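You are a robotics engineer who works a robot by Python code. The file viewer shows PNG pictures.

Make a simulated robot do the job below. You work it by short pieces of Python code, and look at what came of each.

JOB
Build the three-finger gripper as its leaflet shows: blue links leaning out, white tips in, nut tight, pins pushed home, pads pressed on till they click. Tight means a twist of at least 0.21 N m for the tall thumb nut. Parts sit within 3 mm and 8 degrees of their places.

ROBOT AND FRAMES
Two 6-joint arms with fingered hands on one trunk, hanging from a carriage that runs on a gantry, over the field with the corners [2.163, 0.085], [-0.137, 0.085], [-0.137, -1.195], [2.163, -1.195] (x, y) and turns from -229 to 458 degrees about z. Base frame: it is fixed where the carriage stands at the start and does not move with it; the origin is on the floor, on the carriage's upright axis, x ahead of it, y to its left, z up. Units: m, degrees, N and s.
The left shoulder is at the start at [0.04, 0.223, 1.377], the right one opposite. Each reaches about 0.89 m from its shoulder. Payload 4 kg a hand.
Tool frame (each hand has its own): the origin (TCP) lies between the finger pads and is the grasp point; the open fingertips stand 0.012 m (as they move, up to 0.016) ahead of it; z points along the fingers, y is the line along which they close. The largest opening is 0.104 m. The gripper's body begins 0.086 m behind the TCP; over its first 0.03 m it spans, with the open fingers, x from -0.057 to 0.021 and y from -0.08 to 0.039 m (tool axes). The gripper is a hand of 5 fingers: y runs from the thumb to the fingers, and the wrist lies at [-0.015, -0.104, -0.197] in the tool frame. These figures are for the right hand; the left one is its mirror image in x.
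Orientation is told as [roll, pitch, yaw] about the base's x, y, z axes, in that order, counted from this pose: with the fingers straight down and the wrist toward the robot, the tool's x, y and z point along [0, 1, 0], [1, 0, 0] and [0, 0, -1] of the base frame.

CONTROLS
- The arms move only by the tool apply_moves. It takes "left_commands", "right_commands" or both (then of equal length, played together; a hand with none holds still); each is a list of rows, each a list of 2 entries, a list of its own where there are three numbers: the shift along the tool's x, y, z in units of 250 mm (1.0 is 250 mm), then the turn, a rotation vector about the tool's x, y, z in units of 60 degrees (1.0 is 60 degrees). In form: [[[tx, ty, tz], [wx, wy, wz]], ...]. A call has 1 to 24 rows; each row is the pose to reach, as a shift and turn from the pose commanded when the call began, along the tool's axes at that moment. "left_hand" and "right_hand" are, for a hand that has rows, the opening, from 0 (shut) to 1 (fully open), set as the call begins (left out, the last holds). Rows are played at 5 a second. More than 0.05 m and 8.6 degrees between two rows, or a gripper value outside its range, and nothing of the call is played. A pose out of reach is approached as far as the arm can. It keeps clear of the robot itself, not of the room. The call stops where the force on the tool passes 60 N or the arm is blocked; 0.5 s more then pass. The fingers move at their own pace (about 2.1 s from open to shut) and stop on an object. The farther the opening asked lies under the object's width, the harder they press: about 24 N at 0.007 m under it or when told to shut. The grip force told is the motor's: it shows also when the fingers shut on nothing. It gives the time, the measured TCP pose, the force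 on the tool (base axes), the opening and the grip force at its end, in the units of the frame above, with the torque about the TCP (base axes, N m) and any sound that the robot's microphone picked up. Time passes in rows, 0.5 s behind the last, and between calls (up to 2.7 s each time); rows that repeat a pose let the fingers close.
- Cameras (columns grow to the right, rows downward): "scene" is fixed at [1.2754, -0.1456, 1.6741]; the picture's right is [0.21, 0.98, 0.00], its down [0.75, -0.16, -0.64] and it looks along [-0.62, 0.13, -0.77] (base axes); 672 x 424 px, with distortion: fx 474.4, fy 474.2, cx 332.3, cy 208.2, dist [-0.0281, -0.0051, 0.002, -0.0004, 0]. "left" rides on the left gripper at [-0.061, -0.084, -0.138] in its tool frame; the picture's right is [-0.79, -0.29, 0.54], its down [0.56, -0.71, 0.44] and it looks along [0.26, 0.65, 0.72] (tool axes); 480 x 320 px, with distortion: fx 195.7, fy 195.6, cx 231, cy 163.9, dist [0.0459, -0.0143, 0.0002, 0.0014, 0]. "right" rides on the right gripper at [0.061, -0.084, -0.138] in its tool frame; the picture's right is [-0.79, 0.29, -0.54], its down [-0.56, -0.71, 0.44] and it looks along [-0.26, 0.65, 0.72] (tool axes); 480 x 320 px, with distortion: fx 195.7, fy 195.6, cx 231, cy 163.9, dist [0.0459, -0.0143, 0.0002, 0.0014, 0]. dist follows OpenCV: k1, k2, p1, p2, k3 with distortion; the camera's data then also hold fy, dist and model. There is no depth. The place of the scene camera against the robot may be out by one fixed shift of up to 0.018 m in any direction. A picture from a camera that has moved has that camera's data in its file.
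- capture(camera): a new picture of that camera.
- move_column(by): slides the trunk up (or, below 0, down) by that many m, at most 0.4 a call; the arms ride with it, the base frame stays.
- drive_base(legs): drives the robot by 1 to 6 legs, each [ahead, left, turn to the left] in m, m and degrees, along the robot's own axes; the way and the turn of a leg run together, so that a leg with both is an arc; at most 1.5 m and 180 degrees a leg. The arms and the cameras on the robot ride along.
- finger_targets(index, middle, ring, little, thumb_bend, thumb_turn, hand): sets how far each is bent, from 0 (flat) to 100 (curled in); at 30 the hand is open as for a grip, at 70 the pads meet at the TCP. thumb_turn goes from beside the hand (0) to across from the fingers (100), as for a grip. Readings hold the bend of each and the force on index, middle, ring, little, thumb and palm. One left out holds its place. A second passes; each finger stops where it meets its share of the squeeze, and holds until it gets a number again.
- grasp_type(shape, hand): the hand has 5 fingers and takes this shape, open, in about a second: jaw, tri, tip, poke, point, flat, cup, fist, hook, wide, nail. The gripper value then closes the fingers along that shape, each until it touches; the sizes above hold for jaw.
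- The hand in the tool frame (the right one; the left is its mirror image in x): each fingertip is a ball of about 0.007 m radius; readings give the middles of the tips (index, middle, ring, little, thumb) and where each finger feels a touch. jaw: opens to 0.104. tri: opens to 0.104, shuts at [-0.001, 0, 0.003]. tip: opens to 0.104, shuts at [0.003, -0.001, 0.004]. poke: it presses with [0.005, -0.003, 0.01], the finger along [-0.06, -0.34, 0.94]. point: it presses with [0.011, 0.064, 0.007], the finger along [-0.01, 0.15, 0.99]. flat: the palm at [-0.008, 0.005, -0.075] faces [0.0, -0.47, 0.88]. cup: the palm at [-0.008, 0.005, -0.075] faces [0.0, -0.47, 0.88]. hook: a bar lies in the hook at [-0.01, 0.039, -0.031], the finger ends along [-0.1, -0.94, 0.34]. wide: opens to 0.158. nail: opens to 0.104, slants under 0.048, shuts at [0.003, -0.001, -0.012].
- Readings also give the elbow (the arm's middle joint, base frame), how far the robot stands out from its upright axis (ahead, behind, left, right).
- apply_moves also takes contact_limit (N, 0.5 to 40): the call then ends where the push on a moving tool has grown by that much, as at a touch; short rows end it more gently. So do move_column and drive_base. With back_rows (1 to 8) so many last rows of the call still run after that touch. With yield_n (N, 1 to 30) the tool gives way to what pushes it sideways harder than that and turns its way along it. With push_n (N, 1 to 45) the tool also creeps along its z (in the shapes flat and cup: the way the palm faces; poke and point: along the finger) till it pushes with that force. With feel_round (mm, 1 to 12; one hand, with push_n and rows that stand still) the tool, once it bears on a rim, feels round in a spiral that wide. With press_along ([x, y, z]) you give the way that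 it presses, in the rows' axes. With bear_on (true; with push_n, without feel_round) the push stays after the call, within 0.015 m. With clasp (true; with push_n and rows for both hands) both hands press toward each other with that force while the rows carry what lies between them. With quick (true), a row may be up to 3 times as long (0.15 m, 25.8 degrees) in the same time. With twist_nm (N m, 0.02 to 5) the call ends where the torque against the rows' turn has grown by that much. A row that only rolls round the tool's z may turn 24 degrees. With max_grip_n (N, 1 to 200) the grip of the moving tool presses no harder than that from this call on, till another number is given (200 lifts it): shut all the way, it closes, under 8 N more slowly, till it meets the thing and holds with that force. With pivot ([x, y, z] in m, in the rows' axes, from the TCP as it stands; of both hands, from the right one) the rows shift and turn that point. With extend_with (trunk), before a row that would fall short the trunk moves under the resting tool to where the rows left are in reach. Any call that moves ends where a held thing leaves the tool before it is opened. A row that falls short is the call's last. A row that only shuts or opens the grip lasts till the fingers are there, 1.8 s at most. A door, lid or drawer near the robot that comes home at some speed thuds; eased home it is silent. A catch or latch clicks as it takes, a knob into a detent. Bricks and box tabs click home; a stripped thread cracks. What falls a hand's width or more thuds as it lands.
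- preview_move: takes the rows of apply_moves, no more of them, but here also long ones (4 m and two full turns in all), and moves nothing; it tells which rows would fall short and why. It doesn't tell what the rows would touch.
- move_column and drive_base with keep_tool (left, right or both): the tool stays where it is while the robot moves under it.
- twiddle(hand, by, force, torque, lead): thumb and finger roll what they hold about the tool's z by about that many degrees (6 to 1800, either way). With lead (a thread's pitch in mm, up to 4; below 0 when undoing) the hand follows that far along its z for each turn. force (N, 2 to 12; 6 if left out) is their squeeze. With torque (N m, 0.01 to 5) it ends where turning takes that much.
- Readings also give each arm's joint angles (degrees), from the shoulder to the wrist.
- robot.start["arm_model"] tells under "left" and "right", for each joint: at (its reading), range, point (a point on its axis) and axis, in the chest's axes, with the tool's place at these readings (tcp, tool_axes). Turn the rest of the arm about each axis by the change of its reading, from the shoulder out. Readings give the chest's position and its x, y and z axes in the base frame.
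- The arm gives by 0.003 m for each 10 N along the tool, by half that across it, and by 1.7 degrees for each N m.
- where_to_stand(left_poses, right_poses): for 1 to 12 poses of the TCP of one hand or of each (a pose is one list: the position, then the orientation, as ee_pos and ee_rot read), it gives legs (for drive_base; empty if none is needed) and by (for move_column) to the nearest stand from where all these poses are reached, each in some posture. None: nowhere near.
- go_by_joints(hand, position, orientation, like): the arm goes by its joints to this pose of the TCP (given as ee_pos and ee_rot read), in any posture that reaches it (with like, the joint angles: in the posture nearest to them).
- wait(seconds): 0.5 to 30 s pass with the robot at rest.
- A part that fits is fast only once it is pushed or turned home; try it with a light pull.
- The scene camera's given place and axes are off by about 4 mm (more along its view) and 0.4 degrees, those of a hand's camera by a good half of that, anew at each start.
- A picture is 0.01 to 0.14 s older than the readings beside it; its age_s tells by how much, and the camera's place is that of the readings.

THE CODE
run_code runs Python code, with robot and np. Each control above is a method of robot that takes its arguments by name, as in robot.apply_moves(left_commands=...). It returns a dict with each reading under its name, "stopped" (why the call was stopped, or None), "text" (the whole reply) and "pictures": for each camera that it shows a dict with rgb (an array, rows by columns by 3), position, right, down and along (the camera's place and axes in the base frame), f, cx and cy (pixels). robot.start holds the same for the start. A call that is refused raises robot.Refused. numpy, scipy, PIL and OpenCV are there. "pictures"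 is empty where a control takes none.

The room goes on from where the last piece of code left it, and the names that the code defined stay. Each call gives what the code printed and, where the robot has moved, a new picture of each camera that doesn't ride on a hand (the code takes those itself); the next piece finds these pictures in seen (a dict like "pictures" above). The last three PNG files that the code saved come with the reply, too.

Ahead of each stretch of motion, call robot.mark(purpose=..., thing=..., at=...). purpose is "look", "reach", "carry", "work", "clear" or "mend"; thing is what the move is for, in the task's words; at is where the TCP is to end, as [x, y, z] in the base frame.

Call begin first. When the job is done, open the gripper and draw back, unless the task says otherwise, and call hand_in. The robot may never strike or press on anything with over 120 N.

Request:
begin()

```text
The code runs in /workdir/runs/start0.
time: 0.0
left_ee_pos: [0.5625, 0.267, 1.1871]
left_ee_rot: [0.1, 0.0, 0.0]
left_force: [-0.6, 0.0, 0.0]
left_moment: [-0.04, -0.02, 0.01]
left_finger_gap: 0.1037
left_finger_force: 0.0
left_shape: jaw
left_bend: [30.0, 30.0, 30.0, 30.0, 30.0, 98.0]
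left_finger forces: [0.0, 0.0, 0.0, 0.0, 0.0, 0.0]
left_fingertips: [[-0.0106, 0.0575, 0.0023], [0.0105, 0.0589, 0.0041], [0.0308, 0.0596, -0.0002], [0.055, 0.0545, -0.0182], [-0.0001, -0.0593, 0.0027]]
left_joint angles: [39.3, -0.9, 0.0, 111.5, -1.0, -113.8, -0.3]
left_elbow: [0.2799, 0.2196, 1.1317]
right_ee_pos: [0.5906, -0.1993, 0.9812]
right_ee_rot: [-0.1, 0.1, 0.0]
right_force: [-0.9, 0.6, -0.1]
right_moment: [0.0, 0.01, 0.01]
right_finger_gap: 0.1035
right_finger_force: 0.0
right_shape: jaw
right_bend: [30.0, 30.0, 30.0, 30.0, 30.0, 98.0]
right_finger forces: [0.1, 0.0, 0.1, 0.1, 0.0, 0.0]
right_fingertips: [[0.0106, 0.058, 0.0025], [-0.0099, 0.0599, 0.004], [-0.0312, 0.0583, 0.0003], [-0.0552, 0.0548, -0.0174], [0.0003, -0.059, 0.0029]]
right_joint angles: [21.8, -11.6, 0.0, 93.2, -11.4, -77.9, -0.7]
right_elbow: [0.1953, -0.1535, 1.0745]
trunk travel left (down, up): [-0.55, 0.25]
robot x, y, heading: [0.0008, 0.0052, -0.1]
stands out: [0.666, 0.094, 0.329, 0.288]
chest position: [0.0, 0.0002, 1.3769]
chest axes: [[1.0, 0.0, 0.0], [0.0, 1.0, 0.0], [0.0, 0.0, 1.0]]
at 0 s; pictures: scene
```

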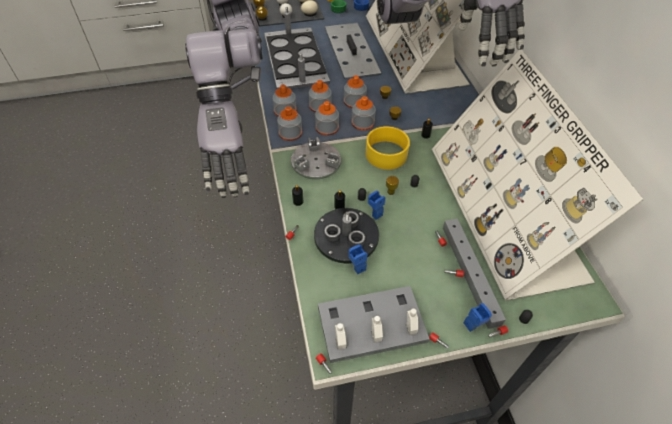

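```python
import numpy as np, cv2, json
from PIL import Image
print(robot.start.keys())
print(robot.start['arm_model'])
P={}
for c in ['scene','left','right']:
    r=robot.capture(camera=c)
    p=r['pictures'][c]; P[c]=p
    print(c,{k:v for k,v in p.items() if k!='rgb'})
    im=Image.fromarray(p['rgb']); im.resize((im.width*2,im.height*2),Image.LANCZOS).save(f'{c}0.png')
print(r['text'])
```

```text
dict_keys(['stopped', 'text', 'time', 'left_ee_pos', 'left_ee_rot', 'left_force', 'left_moment', 'left_finger_gap', 'left_finger_force', 'left_shape', 'left_bend', 'left_finger forces', 'left_fingertips', 'left_joint angles', 'left_elbow', 'right_ee_pos', 'right_ee_rot', 'right_force', 'right_moment', 'right_finger_gap', 'right_finger_force', 'right_shape', 'right_bend', 'right_finger forces', 'right_fingertips', 'right_joint angles', 'right_elbow', 'trunk travel left (down, up)', 'robot x, y, heading', 'stands out', 'chest position', 'chest axes', 'pictures', 'arm_model'])
{'left': {'at': [39.33, -0.87, 0.0, 111.46, -0.95, -113.79, -0.35], 'range': [[-66.0, 170.0], [-23.0, 147.0], [0.0, 0.0], [2.0, 144.0], [-164.0, 164.0], [-115.0, 115.0], [-172.0, 172.0]], 'point': [[0.04, 0.1524, 0.0], [0.04, 0.223, 0.0], [0.1054, 0.2214, -0.0798], [0.2815, 0.2178, -0.247], [0.3561, 0.2179, -0.1755], [0.4583, 0.2816, 0.0076], [0.4914, 0.2816, -0.0363]], 'axis': [[0.0, -1.0, 0.0], [0.7736, 0.0, 0.6337], [0.0, 0.0, 0.0], [-0.0096, -0.9999, 0.0117], [-0.4881, -0.0055, -0.8728], [0.0049, -1.0, 0.0036], [-0.6018, 0.0, 0.7987]], 'slides': [False, False, False, False, False, False, False], 'tcp': [0.5628, 0.2666, -0.1896], 'tool_axes': [[-0.0001, 1.0, 0.0], [1.0, 0.0001, 0.0], [0.0, 0.0, -1.0]]}, 'right': {'at': [21.84, -11.56, 0.0, 93.17, -11.4, -77.95, -0.65], 'range': [[-66.0, 170.0], [-23.0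, 147.0], [0.0, 0.0], [2.0, 144.0], [-164.0, 164.0], [-115.0, 115.0], [-172.0, 172.0]], 'point': [[0.04, -0.1523, 0.0], [0.04, -0.223, 0.0], [0.0776, -0.2023, -0.0939], [0.1935, -0.154, -0.3017], [0.2957, -0.1491, -0.2868], [0.4856, -0.2139, -0.1987], [0.5187, -0.2139, -0.2426]], 'axis': [[0.0, -1.0, 0.0], [-0.9282, 0.0, -0.3721], [0.0, 0.0, 0.0], [0.0746, -0.9797, -0.186], [0.9066, -0.0111, 0.4217], [-0.009, -0.9999, -0.0069], [0.6018, 0.0001, -0.7986]], 'slides': [False, False, False, False, False, False, False], 'tcp': [0.59, -0.1989, -0.3959], 'tool_axes': [[-0.0001, 1.0, 0.0001], [1.0, 0.0001, 0.0], [0.0, 0.0001, -1.0]]}}
scene {'position': array([ 1.2754, -0.1456,  1.6741]), 'right': array([0.2105, 0.9776, 0.    ]), 'down': array([ 0.7531, -0.1621, -0.6377]), 'along': array([-0.6234,  0.1342, -0.7703]), 'f': 474.4, 'cx': 332.3, 'cy': 208.2, 'fy': 474.2, 'dist': array([-0.0281, -0.0051,  0.002 , -0.0004,  0.    ]), 'model': 'radial', 'age_s': 0.029}
left {'position': array([0.4792, 0.2058, 1.3267]), 'right': array([-0.2874, -0.7886, -0.5437]), 'down': array([-0.706 ,  0.558 , -0.4361]), 'along': array([ 0.6473,  0.2585, -0.717 ]), 'f': 195.7, 'cx': 231.0, 'cy': 163.9, 'fy': 195.6, 'dist': array([ 0.0459, -0.0143,  0.0002,  0.0014,  0.    ]), 'model': 'radial', 'age_s': 0.02}
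right {'position': array([ 0.506 , -0.139 ,  1.1194]), 'right': array([ 0.2876, -0.7893,  0.5425]), 'down': array([-0.7061, -0.5575, -0.4368]), 'along': array([ 0.6472, -0.2573, -0.7176]), 'f': 195.7, 'cx': 231.0, 'cy': 163.9, 'fy': 195.6, 'dist': array([ 0.0459, -0.0143,  0.0002,  0.0014,  0.    ]), 'model': 'radial', 'age_s': 0.041}
taken
at 0 s; pictures: scene0.png, left0.png, right0.png
```

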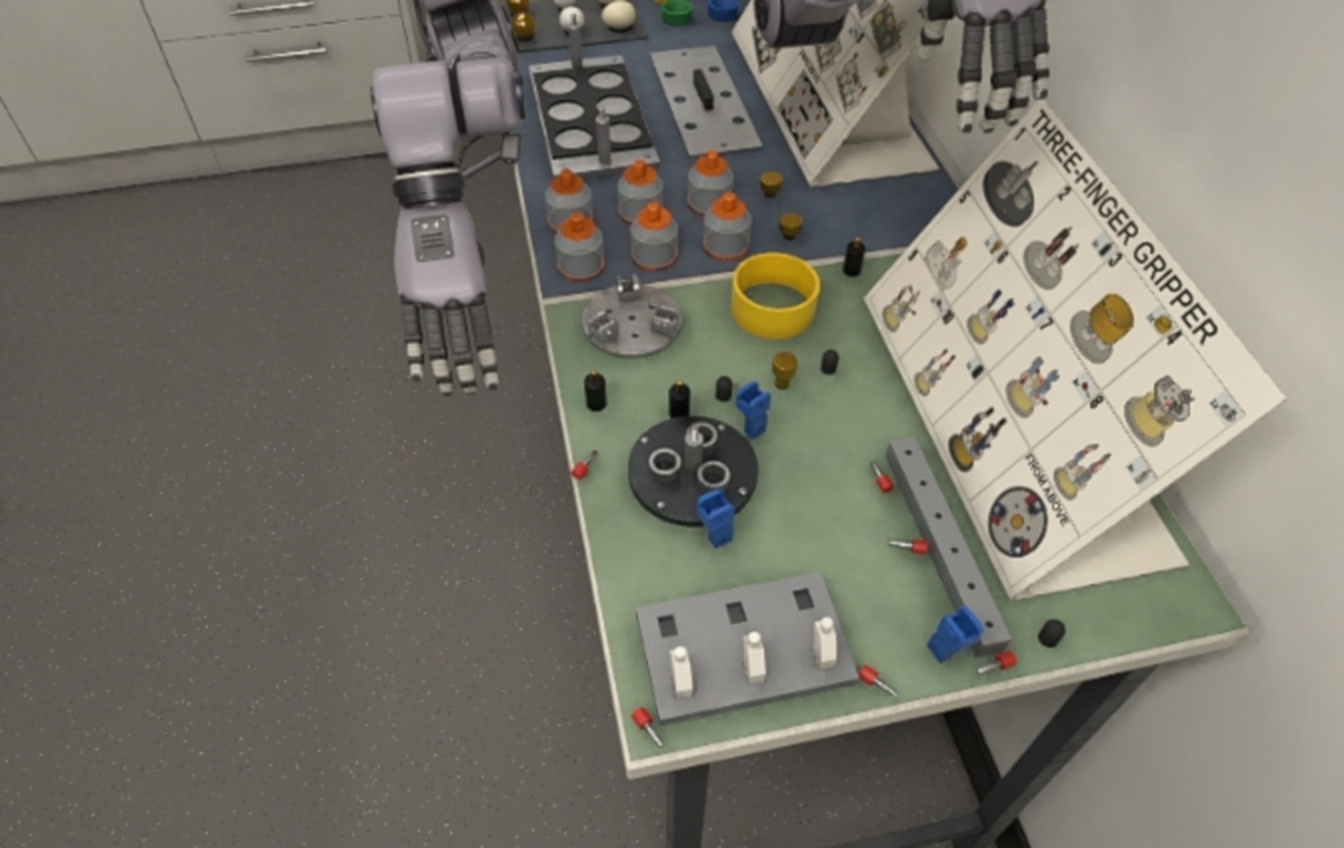

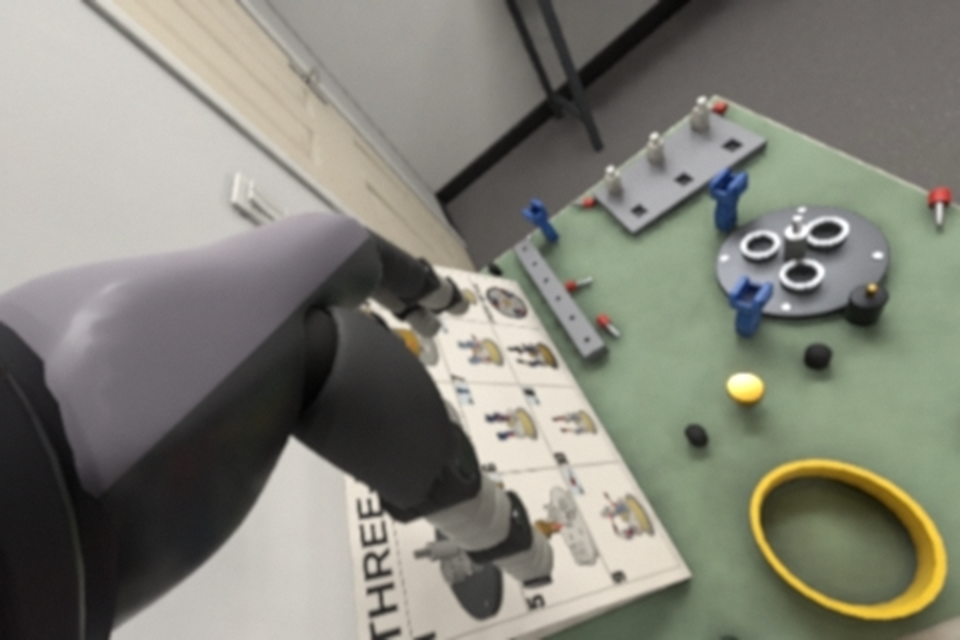

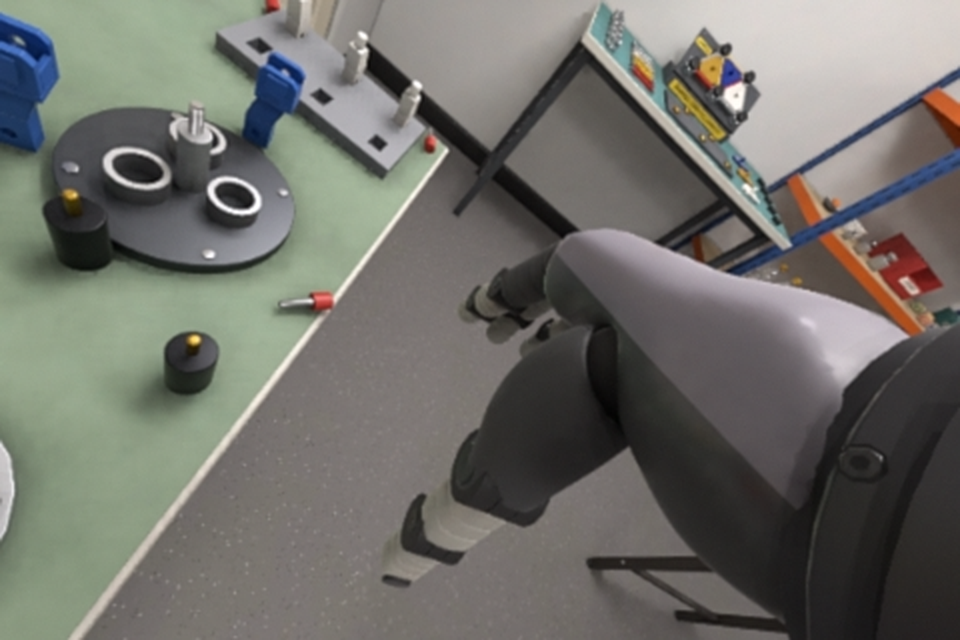

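```python
from scipy.spatial.transform import Rotation as Rot
def cap(c,n=1):
    ps=[robot.capture(camera=c)['pictures'][c] for _ in range(n)]
    p=dict(ps[-1]); p['rgb']=np.mean([q['rgb'].astype(float) for q in ps],0)
    return p
def Kof(p): return np.array([[p['f'],0,p['cx']],[0,p['fy'],p['cy']],[0,0,1.]])
def Rof(p): return np.array([p['right'],p['down'],p['along']],float)
def ray(p,uv):
    n=cv2.undistortPointsIter(np.array([[uv]],float),Kof(p),np.array(p['dist'],float),None,None,(cv2.TERM_CRITERIA_COUNT|cv2.TERM_CRITERIA_EPS,50,1e-9))[0,0]
    d=Rof(p).T@np.array([n[0],n[1],1.]); return np.array(p['position'],float),d/np.linalg.norm(d)
def proj(p,X):
    X=np.atleast_2d(np.array(X,float)); Xc=(X-p['position'])@Rof(p).T
    x=Xc[:,0]/Xc[:,2]; y=Xc[:,1]/Xc[:,2]; k1,k2,p1,p2,k3=p['dist']; r2=x*x+y*y
    g=1+k1*r2+k2*r2**2+k3*r2**3
    xd=x*g+2*p1*x*y+p2*(r2+2*x*x); yd=y*g+p1*(r2+2*y*y)+2*p2*x*y
    return np.c_[p['f']*xd+p['cx'],p['fy']*yd+p['cy']]
def onz(p,uv,z):
    o,d=ray(p,uv); return o+d*(z-o[2])/d[2]
def tri(obs):
    A=np.zeros((3,3));b=np.zeros(3);rs=[]
    for p,uv in obs:
        o,d=ray(p,uv);M=np.eye(3)-np.outer(d,d);A+=M;b+=M@o;rs.append((o,M))
    X=np.linalg.solve(A,b)
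    return X,[round(float(np.linalg.norm(M@(X-o)))*1000,1) for o,M in rs]
def crop(p,box,s,name,grid=10,gam=1.0):
    x0,y0,x1,y1=box
    img=p['rgb'].astype(np.float32)
    W=int((x1-x0)*s);H=int((y1-y0)*s)
    M=np.array([[1/s,0,x0],[0,1/s,y0]])
    out=cv2.warpAffine(img,M,(W,H),flags=cv2.INTER_CUBIC|cv2.WARP_INVERSE_MAP)
    out=(255*(np.clip(out,0,255)/255)**gam).astype(np.uint8).copy()
    if grid:
        for x in range(int(np.ceil(x0/grid)*grid),int(x1),grid):
            X=int((x-x0)*s);cv2.line(out,(X,0),(X,8),(255,0,0),1);cv2.putText(out,str(x),(X-10,20),0,0.35,(255,255,0),1)
            for y in range(int(np.ceil(y0/grid)*grid),int(y1),grid):
                cv2.circle(out,(X,int((y-y0)*s)),1,(255,0,255),-1)
        for y in range(int(np.ceil(y0/grid)*grid),int(y1),grid):
            Y=int((y-y0)*s);cv2.line(out,(0,Y),(8,Y),(255,0,0),1);cv2.putText(out,str(y),(10,Y+4),0,0.35,(255,255,0),1)
    if name: Image.fromarray(out).save(name)
    return out
S0=cap('scene',12);L0=cap('left',8);R0=cap('right',8)
src=np.float32([[520,51],[642,199],[506,295],[432,150]])
W,H=1400,1050
Hm=cv2.getPerspectiveTransform(np.float32([[20,20],[W-20,20],[W-20,H-20],[20,H-20]]),src)
out=cv2.warpPerspective(S0['rgb'].astype(np.float32),Hm,(W,H),flags=cv2.INTER_LANCZOS4|cv2.WARP_INVERSE_MAP)
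out=out+1.0*(out-cv2.GaussianBlur(out,(0,0),7))
Image.fromarray(np.clip(out,0,255).astype(np.uint8)).save('leaf.png')
crop(S0,(270,110,450,280),7,'a.png')
crop(S0,(290,210,550,390),5,'b.png')
```

```text
at 0 s; pictures: leaf.png, a.png, b.png
```

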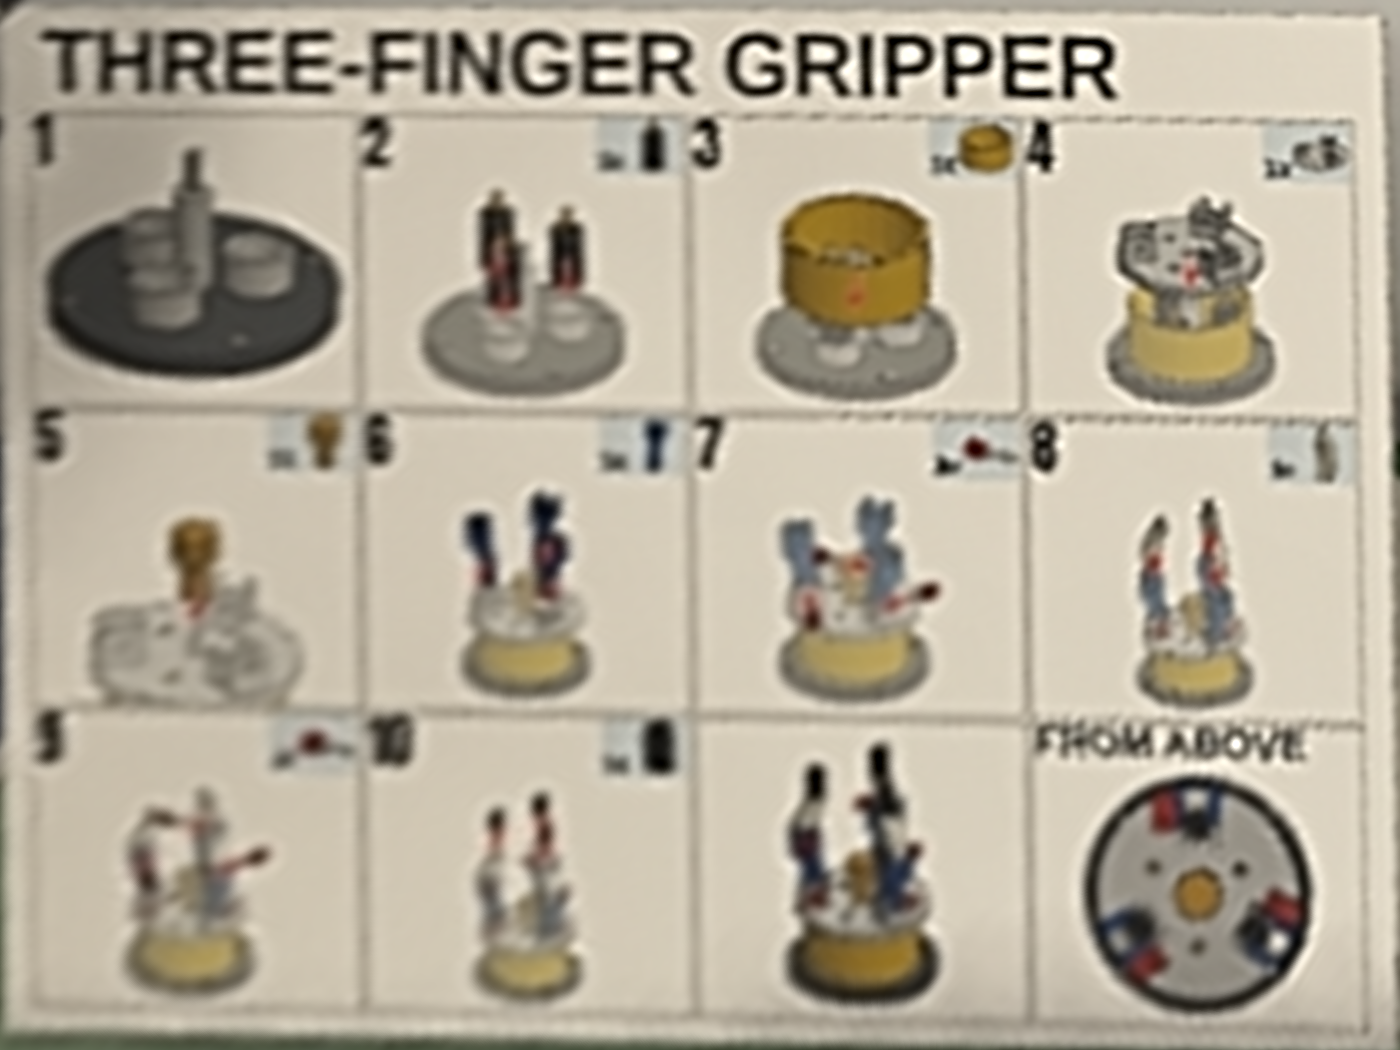

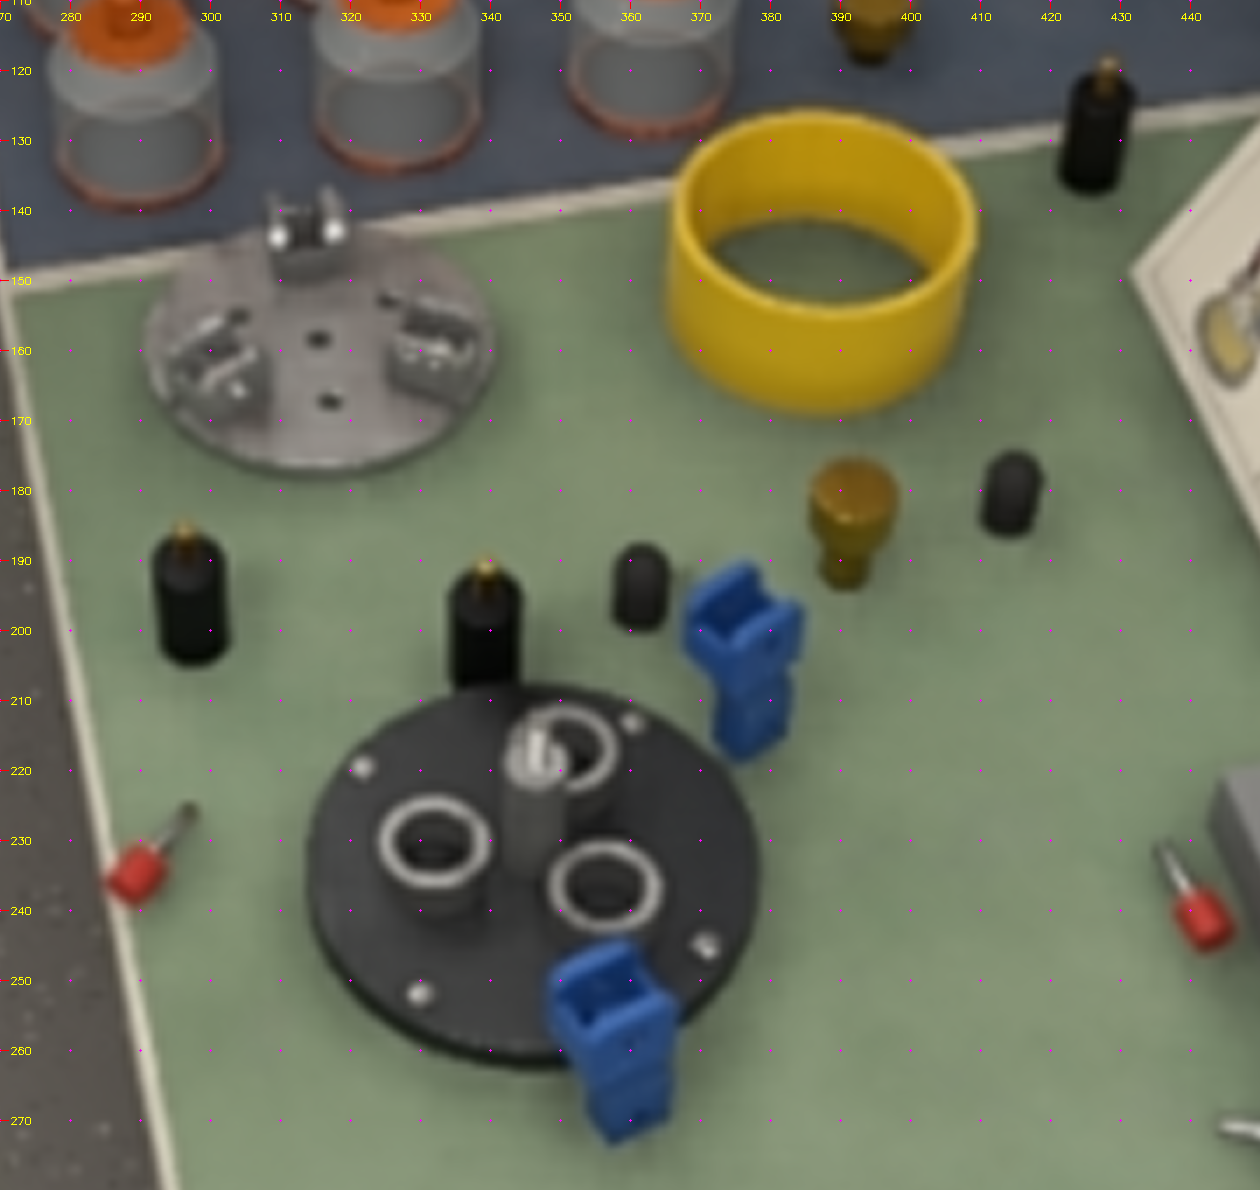

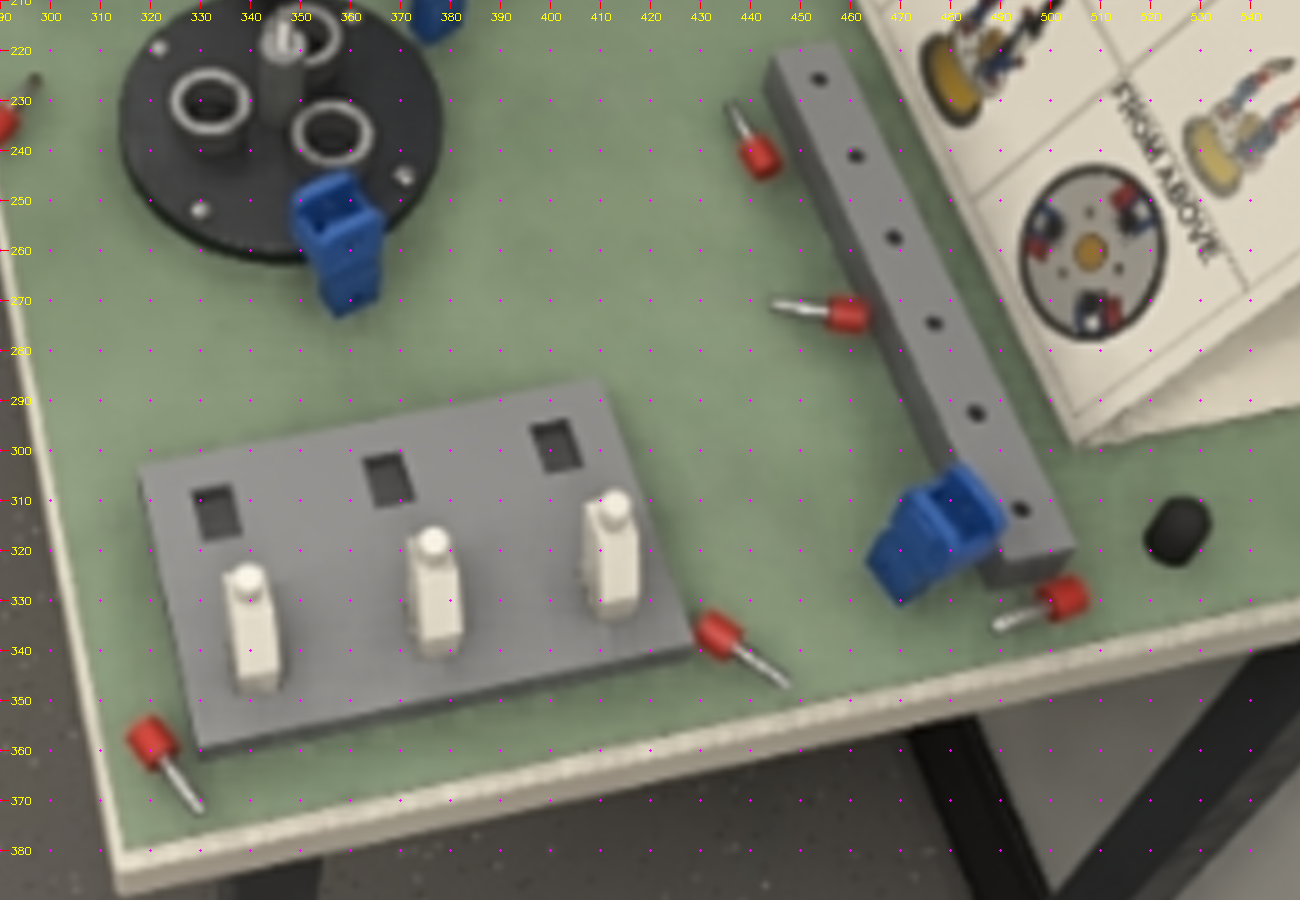

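```python
import time,os
print(os.cpu_count())
crop(R0,(0,0,240,210),6,'a.png')
crop(L0,(230,30,480,230),6,'b.png')
import importlib
for m in ['torch','jax','numba','mujoco','skimage','matplotlib','trimesh']:
    print(m, importlib.util.find_spec(m) is not None)
```

```text
2
torch False
jax False
numba False
mujoco True
skimage False
matplotlib False
trimesh False
at 0 s; pictures: a.png, b.png
```

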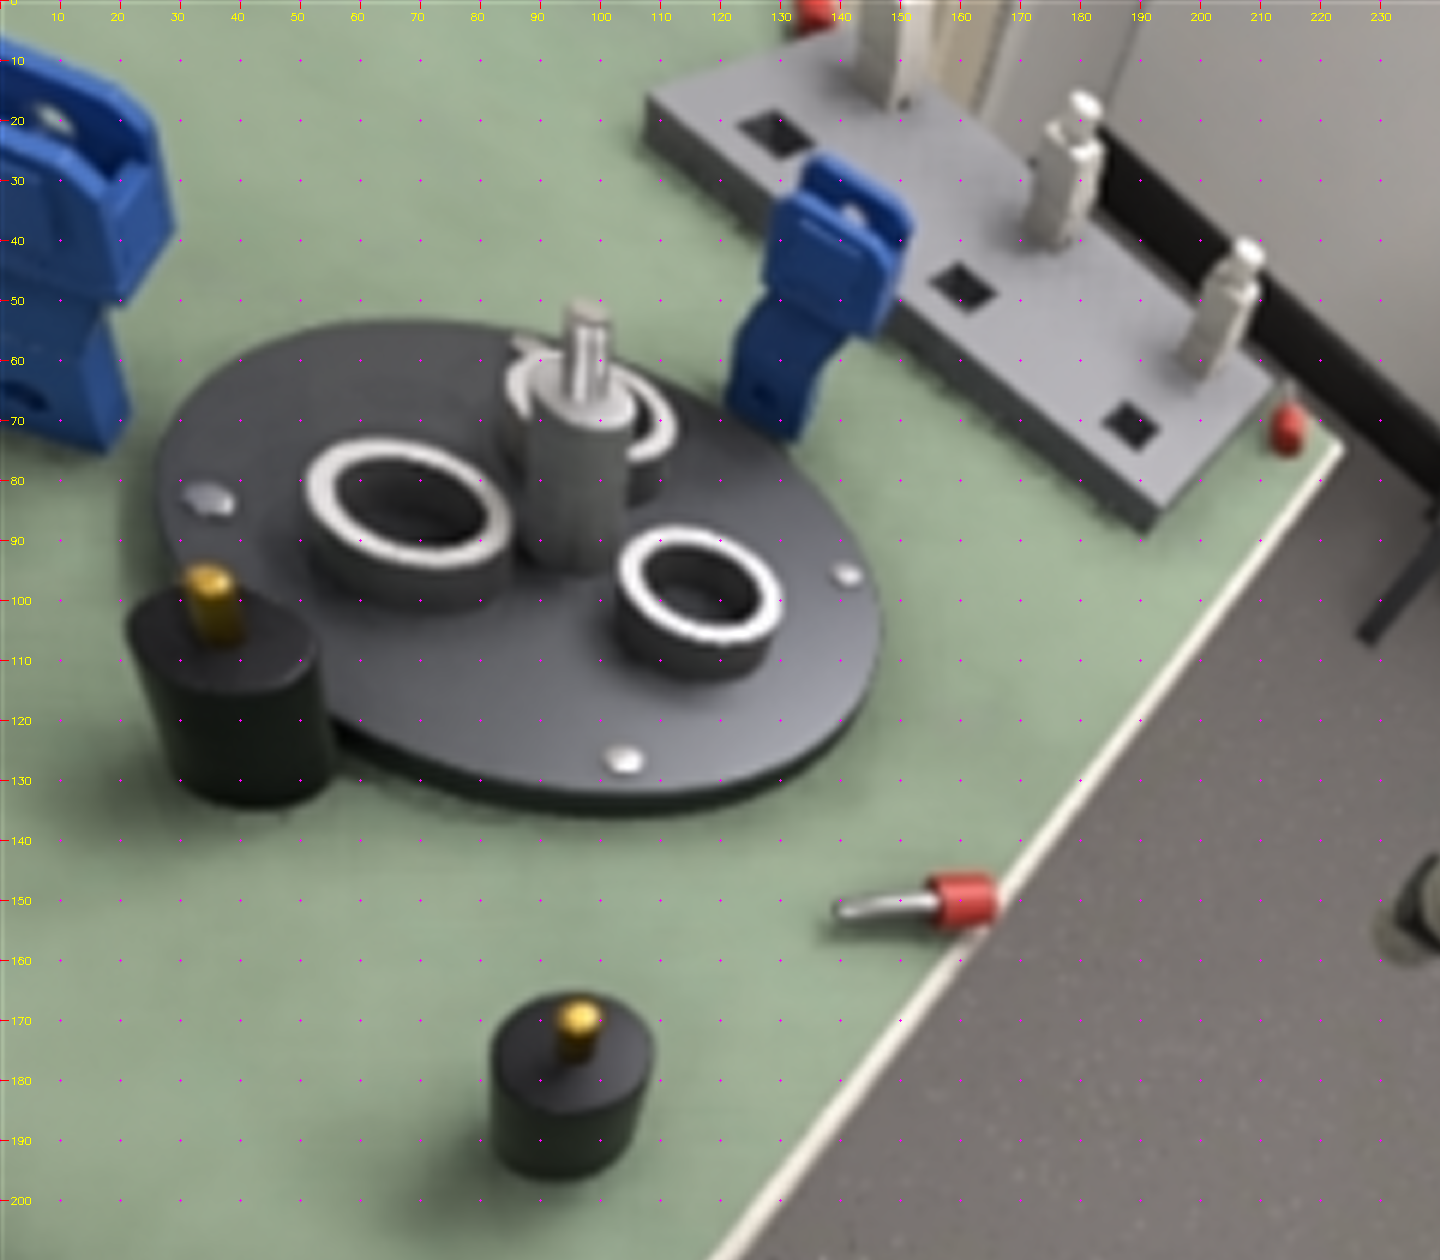

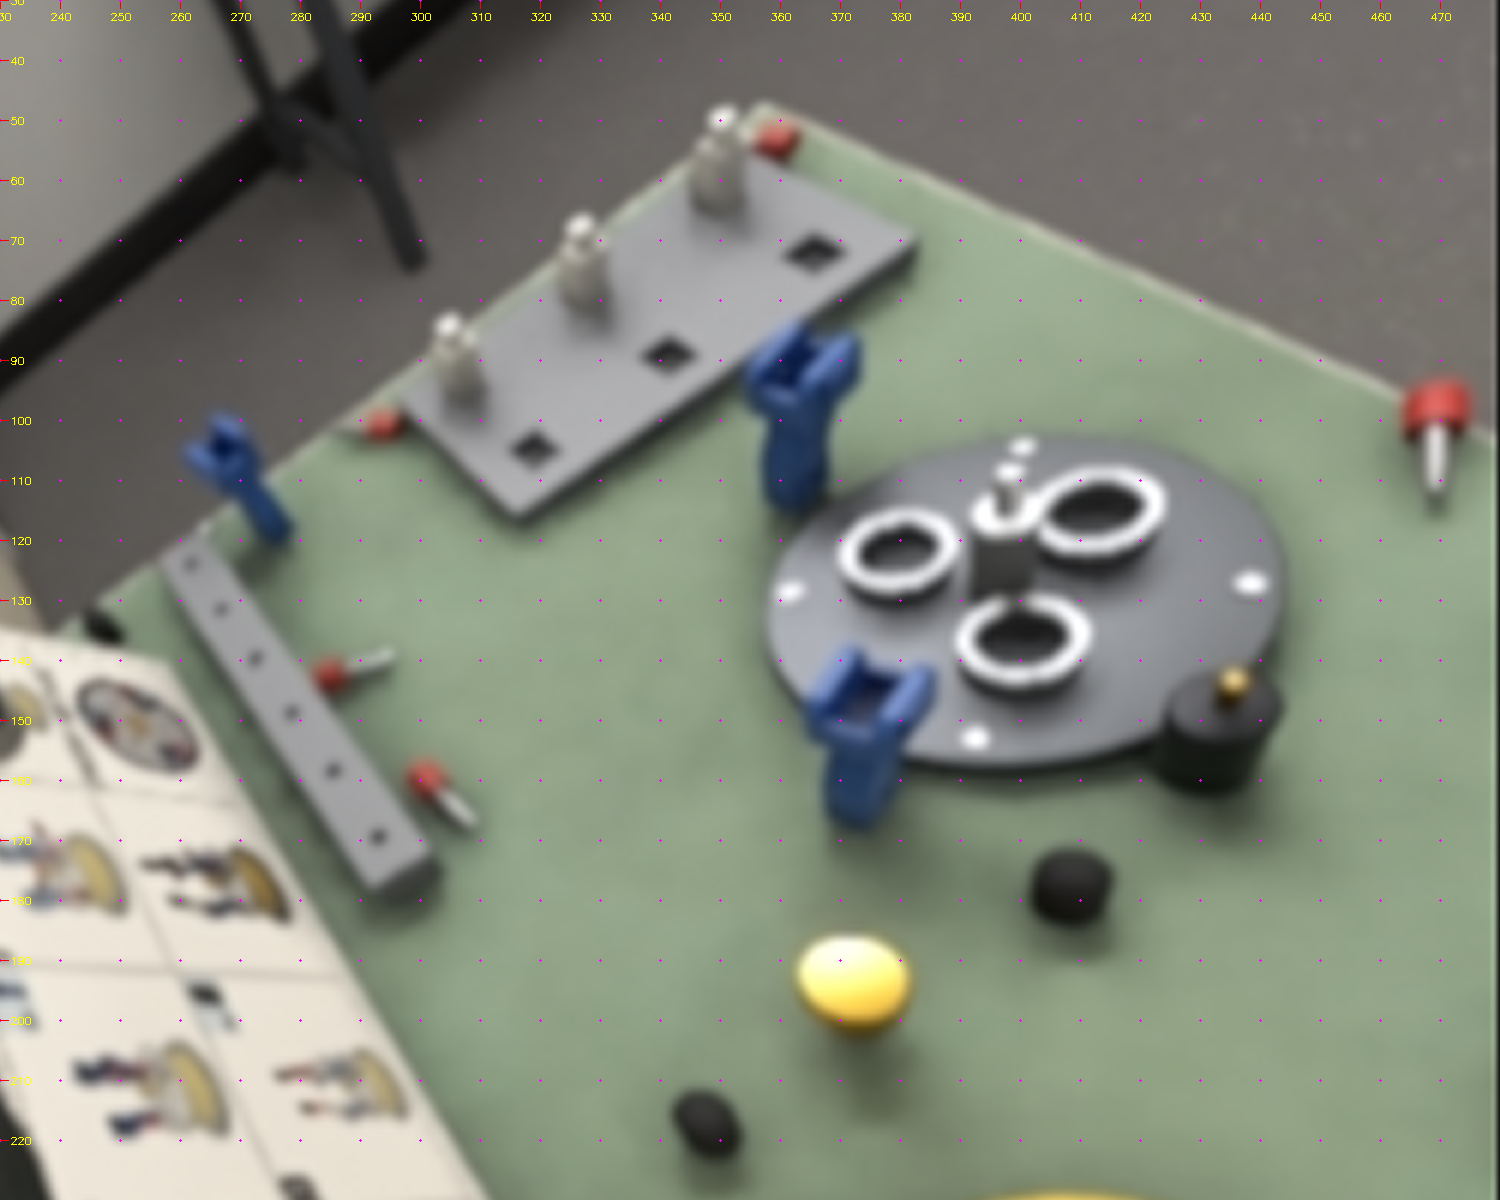

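```python
from scipy.optimize import least_squares
F={
's1':{'S':(321.6,219.5),'R':(104.2,126.5),'L':(438.3,127)},
's2':{'S':(360.3,213),'R':(34.8,83.2),'L':(392.5,153)},
's3':{'S':(370.8,245),'L':(361.7,128.6)},
's4':{'S':(329.8,251.8),'R':(141.2,95.6),'L':(400.5,104.4)},
'post':{'S':(346.7,213.5),'R':(98,52),'L':(398.3,108.5)},
'A':{'S':(332,230.2),'R':(116.7,97.3),'L':(413.3,115)},
'B':{'S':(350.3,216.7),'R':(68,83.5),'L':(400.5,136.5)},
'C':{'S':(356.3,236.5),'R':(98.5,67.3),'L':(379.8,121.7)},
'M1':{'S':(296.2,185.5),'R':(96.7,169.5)},
'M2':{'S':(339.4,191),'R':(34.8,96.5),'L':(435.5,143.3)},
'h1':{'S':(333.3,312.4),'R':(188.3,70.8),'L':(365.6,72)},
'h2':{'S':(367.6,305.8),'R':(160.6,47.7),'L':(341.4,89.1)},
'h3':{'S':(401.2,299),'R':(129.3,22.3),'L':(319,105)},
'w1':{'S':(339.6,325.5),'R':(208,41.8),'L':(350.4,49.5)},
'w2':{'S':(376.6,318),'R':(180.8,17.3),'L':(326.8,67.5)},
'w3':{'S':(413,311),'L':(304.8,84.2)},
'r1':{'S':(453.8,225.7),'L':(293,169.4)},
'r3':{'S':(468.8,257.4),'L':(278.7,148.6)},
'r6':{'S':(494,311.7),'L':(261.8,124)},
'nut':{'S':(392,180.8),'L':(372,193)},
'corner':{'S':(313,384),'R':(224,74.5),'L':(357,46.8)},
'p1':{'S':(289.5,234.7),'R':(160.5,150),'L':(469.3,98)},
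'p2':{'S':(320.3,358.5),'R':(214.5,71.5),'L':(359.5,53)},
'p5':{'S':(459.5,272.6),'L':(285,142.5)},
'p6':{'S':(441.8,241),'L':(301,159.8)},
}
C0={'S':S0,'R':R0,'L':L0}
for k,o in F.items():
    X,e=tri([(C0[c],uv) for c,uv in o.items()]); print(k,X.round(4),e)
def adj(p,v):
    q=dict(p); Rw=Rot.from_rotvec(v[3:6]).as_matrix()
    q['position']=np.array(p['position'])+v[:3]
    R=Rof(p); U,_,Vt=np.linalg.svd(R); R=U@Vt
    q['right'],q['down'],q['along']=(Rw@R.T).T
    return q
keys=list(F)
def res(x):
    cs={c:adj(C0[c],x[6*i:6*i+6]) for i,c in enumerate('SRL')}
    r=[x[0:3]/0.010,x[3:6]/np.radians(0.4),x[6:9]/0.002,x[9:12]/np.radians(0.25),x[12:15]/0.002,x[15:18]/np.radians(0.25)]
    for i,k in enumerate(keys):
        for c,uv in F[k].items(): r.append((proj(cs[c],x[18+3*i:21+3*i])[0]-uv)/0.3)
    Z=lambda k:x[20+3*keys.index(k)]
    for g in (['s1','s2','s3','s4'],['A','B','C'],['h1','h2','h3'],['w1','w2','w3'],['r1','r3','r6'],['M1','M2'],['p1','p2','p5','p6']):
        z=np.array([Z(k) for k in g]); r.append((z-z.mean())/0.0003)
    return np.concatenate(r)
x0=np.r_[np.zeros(18),np.concatenate([tri([(C0[c],uv) for c,uv in F[k].items()])[0] for k in keys])]
sol=least_squares(res,x0,loss='soft_l1');x=sol.x
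print(sol.cost)
for i,c in enumerate('SRL'): print(c,(x[6*i:6*i+3]*1000).round(1),np.degrees(x[6*i+3:6*i+6]).round(2))
for i,k in enumerate(keys): print(k,x[18+3*i:21+3*i].round(4))
ba0=x.copy()
```

```text
s1 [ 0.6585 -0.0419  0.8737] [7.3, 8.7, 4.1]
s2 [0.6589 0.0424 0.872 ] [9.2, 9.6, 3.1]
s3 [0.7429 0.0475 0.8788] [2.1, 2.1]
s4 [ 0.7419 -0.0416  0.8724] [6.8, 8.1, 3.9]
post [7.013e-01 7.000e-04 9.337e-01] [8.5, 9.0, 3.6]
A [ 0.6995 -0.0288  0.8863] [7.7, 8.2, 3.0]
B [0.6743 0.0159 0.8862] [8.8, 9.1, 2.8]
C [0.726  0.016  0.8854] [8.5, 8.8, 2.9]
M1 [ 0.5858 -0.0835  0.9167] [7.1, 7.1]
M2 [0.622  0.0039 0.9122] [9.1, 9.5, 3.0]
h1 [ 0.8746 -0.063   0.8723] [6.2, 7.4, 4.4]
h2 [0.8755 0.0014 0.8721] [7.5, 8.0, 3.6]
h3 [0.8758 0.0664 0.8717] [8.6, 8.6, 3.3]
w1 [ 0.9249 -0.0629  0.92  ] [6.2, 7.2, 4.3]
w2 [0.9254 0.0015 0.9199] [7.5, 7.9, 3.6]
w3 [0.925  0.0695 0.9261] [3.7, 3.7]
r1 [0.7408 0.2229 0.8919] [5.0, 5.0]
r3 [0.8206 0.2232 0.8902] [5.2, 5.2]
r6 [0.9407 0.2236 0.888 ] [5.0, 5.0]
nut [0.6039 0.1307 0.9068] [3.1, 3.1]
corner [ 0.9897 -0.1223  0.8529] [4.8, 7.1, 5.5]
p1 [ 0.6786 -0.1138  0.8694] [5.5, 7.4, 4.5]
p2 [ 0.952  -0.1021  0.8639] [5.0, 6.6, 5.0]
p5 [0.8399 0.2    0.8723] [5.1, 5.1]
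p6 [0.7617 0.1928 0.875 ] [4.0, 4.0]
14.792068293496516
S [ 2.6 -7.8 -8.9] [-0.04 -0.57  0.2 ]
R [-0.5 -0.4  1.2] [-0.04 -0.06  0.05]
L [ 0.4  0.7 -0.8] [ 0.16  0.3  -0.03]
s1 [ 0.6649 -0.0456  0.859 ]
s2 [0.6644 0.0402 0.859 ]
s3 [0.7501 0.0409 0.859 ]
s4 [ 0.75   -0.0452  0.8592]
post [ 0.7076 -0.0022  0.9228]
A [ 0.7064 -0.0322  0.8737]
B [0.6803 0.0132 0.8737]
C [0.7329 0.0132 0.8737]
M1 [ 0.5929 -0.087   0.8996]
M2 [0.6268 0.001  0.8995]
h1 [ 0.884  -0.0669  0.8619]
h2 [ 0.8842 -0.0015  0.8619]
h3 [0.8837 0.0642 0.8619]
w1 [ 0.9344 -0.0668  0.9114]
w2 [ 0.9342 -0.0015  0.9114]
w3 [0.9344 0.0642 0.9114]
r1 [0.7471 0.2205 0.872 ]
r3 [0.828  0.2209 0.872 ]
r6 [0.9491 0.2211 0.872 ]
nut [0.6073 0.1257 0.8826]
corner [ 0.9997 -0.1269  0.8432]
p1 [ 0.686  -0.1195  0.8542]
p2 [ 0.9621 -0.1066  0.8542]
p5 [0.8477 0.1972 0.8542]
p6 [0.7683 0.1898 0.8543]
at 0 s; pictures: none, as the robot has not moved
```

```python
def ortho(p,z,xr,yr,s,name=None,grid=0.02,gam=1.0,marks=()):
    # image: up = +x, left = +y ; s px per m
    H=int((xr[1]-xr[0])*s);W=int((yr[1]-yr[0])*s)
    xs=xr[1]-np.arange(H)/s; ys=yr[1]-np.arange(W)/s
    X,Y=np.meshgrid(xs,ys,indexing='ij')
    pts=np.c_[X.ravel(),Y.ravel(),np.full(X.size,z)]
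    uv=proj(p,pts)
    Xc=(pts-p['position'])@Rof(p).T
    bad=(Xc[:,2]<=0)|(np.hypot(Xc[:,0],Xc[:,1])>1.75*Xc[:,2]); uv[bad]=-10
    uv=uv.reshape(H,W,2).astype(np.float32)
    out=cv2.remap(p['rgb'].astype(np.float32),uv[...,0],uv[...,1],cv2.INTER_CUBIC)
    out=(255*(np.clip(out,0,255)/255)**gam).astype(np.uint8).copy()
    if grid:
        gx=np.arange(np.ceil(xr[0]/grid),xr[1]/grid)*grid; gy=np.arange(np.ceil(yr[0]/grid),yr[1]/grid)*grid
        for a in gx:
            cv2.putText(out,f'{a*1000:.0f}',(2,int((xr[1]-a)*s)+4),0,0.35,(255,255,0),1)
            for b in gy: cv2.circle(out,(int(round((yr[1]-b)*s)),int(round((xr[1]-a)*s))),1,(255,0,255),-1)
        for b in gy: cv2.putText(out,f'{b*1000:.0f}',(int((yr[1]-b)*s)-10,12),0,0.35,(255,255,0),1)
    for m in marks: cv2.drawMarker(out,(int(round((yr[1]-m[1])*s)),int(round((xr[1]-m[0])*s))),(0,255,255),cv2.MARKER_CROSS,9,1)
    if name: Image.fromarray(out).save(name)
    return out
Sa=adj(S0,ba0[:6]);Ra=adj(R0,ba0[6:12]);La=adj(L0,ba0[12:18])
ortho(Sa,0.85,(0.42,1.02),(-0.15,0.42),2200,'a.png')
for n,uv in dict(tl=(520,51),tr=(642,199),br=(506,295),bl=(432,150)).items(): print(n,onz(Sa,uv,0.85).round(3))
print(tri([(Sa,(432,150)),(La,(345,289))]))
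crop(L0,(150,120,360,320),6,'b.png')
```

```text
tl [0.14  0.678 0.85 ]
tr [0.749 0.683 0.85 ]
br [0.912 0.269 0.85 ]
bl [0.501 0.264 0.85 ]
(array([0.49386825, 0.26728266, 0.84276318]), [0.0, 0.0])
at 0 s; pictures: a.png, b.png
```

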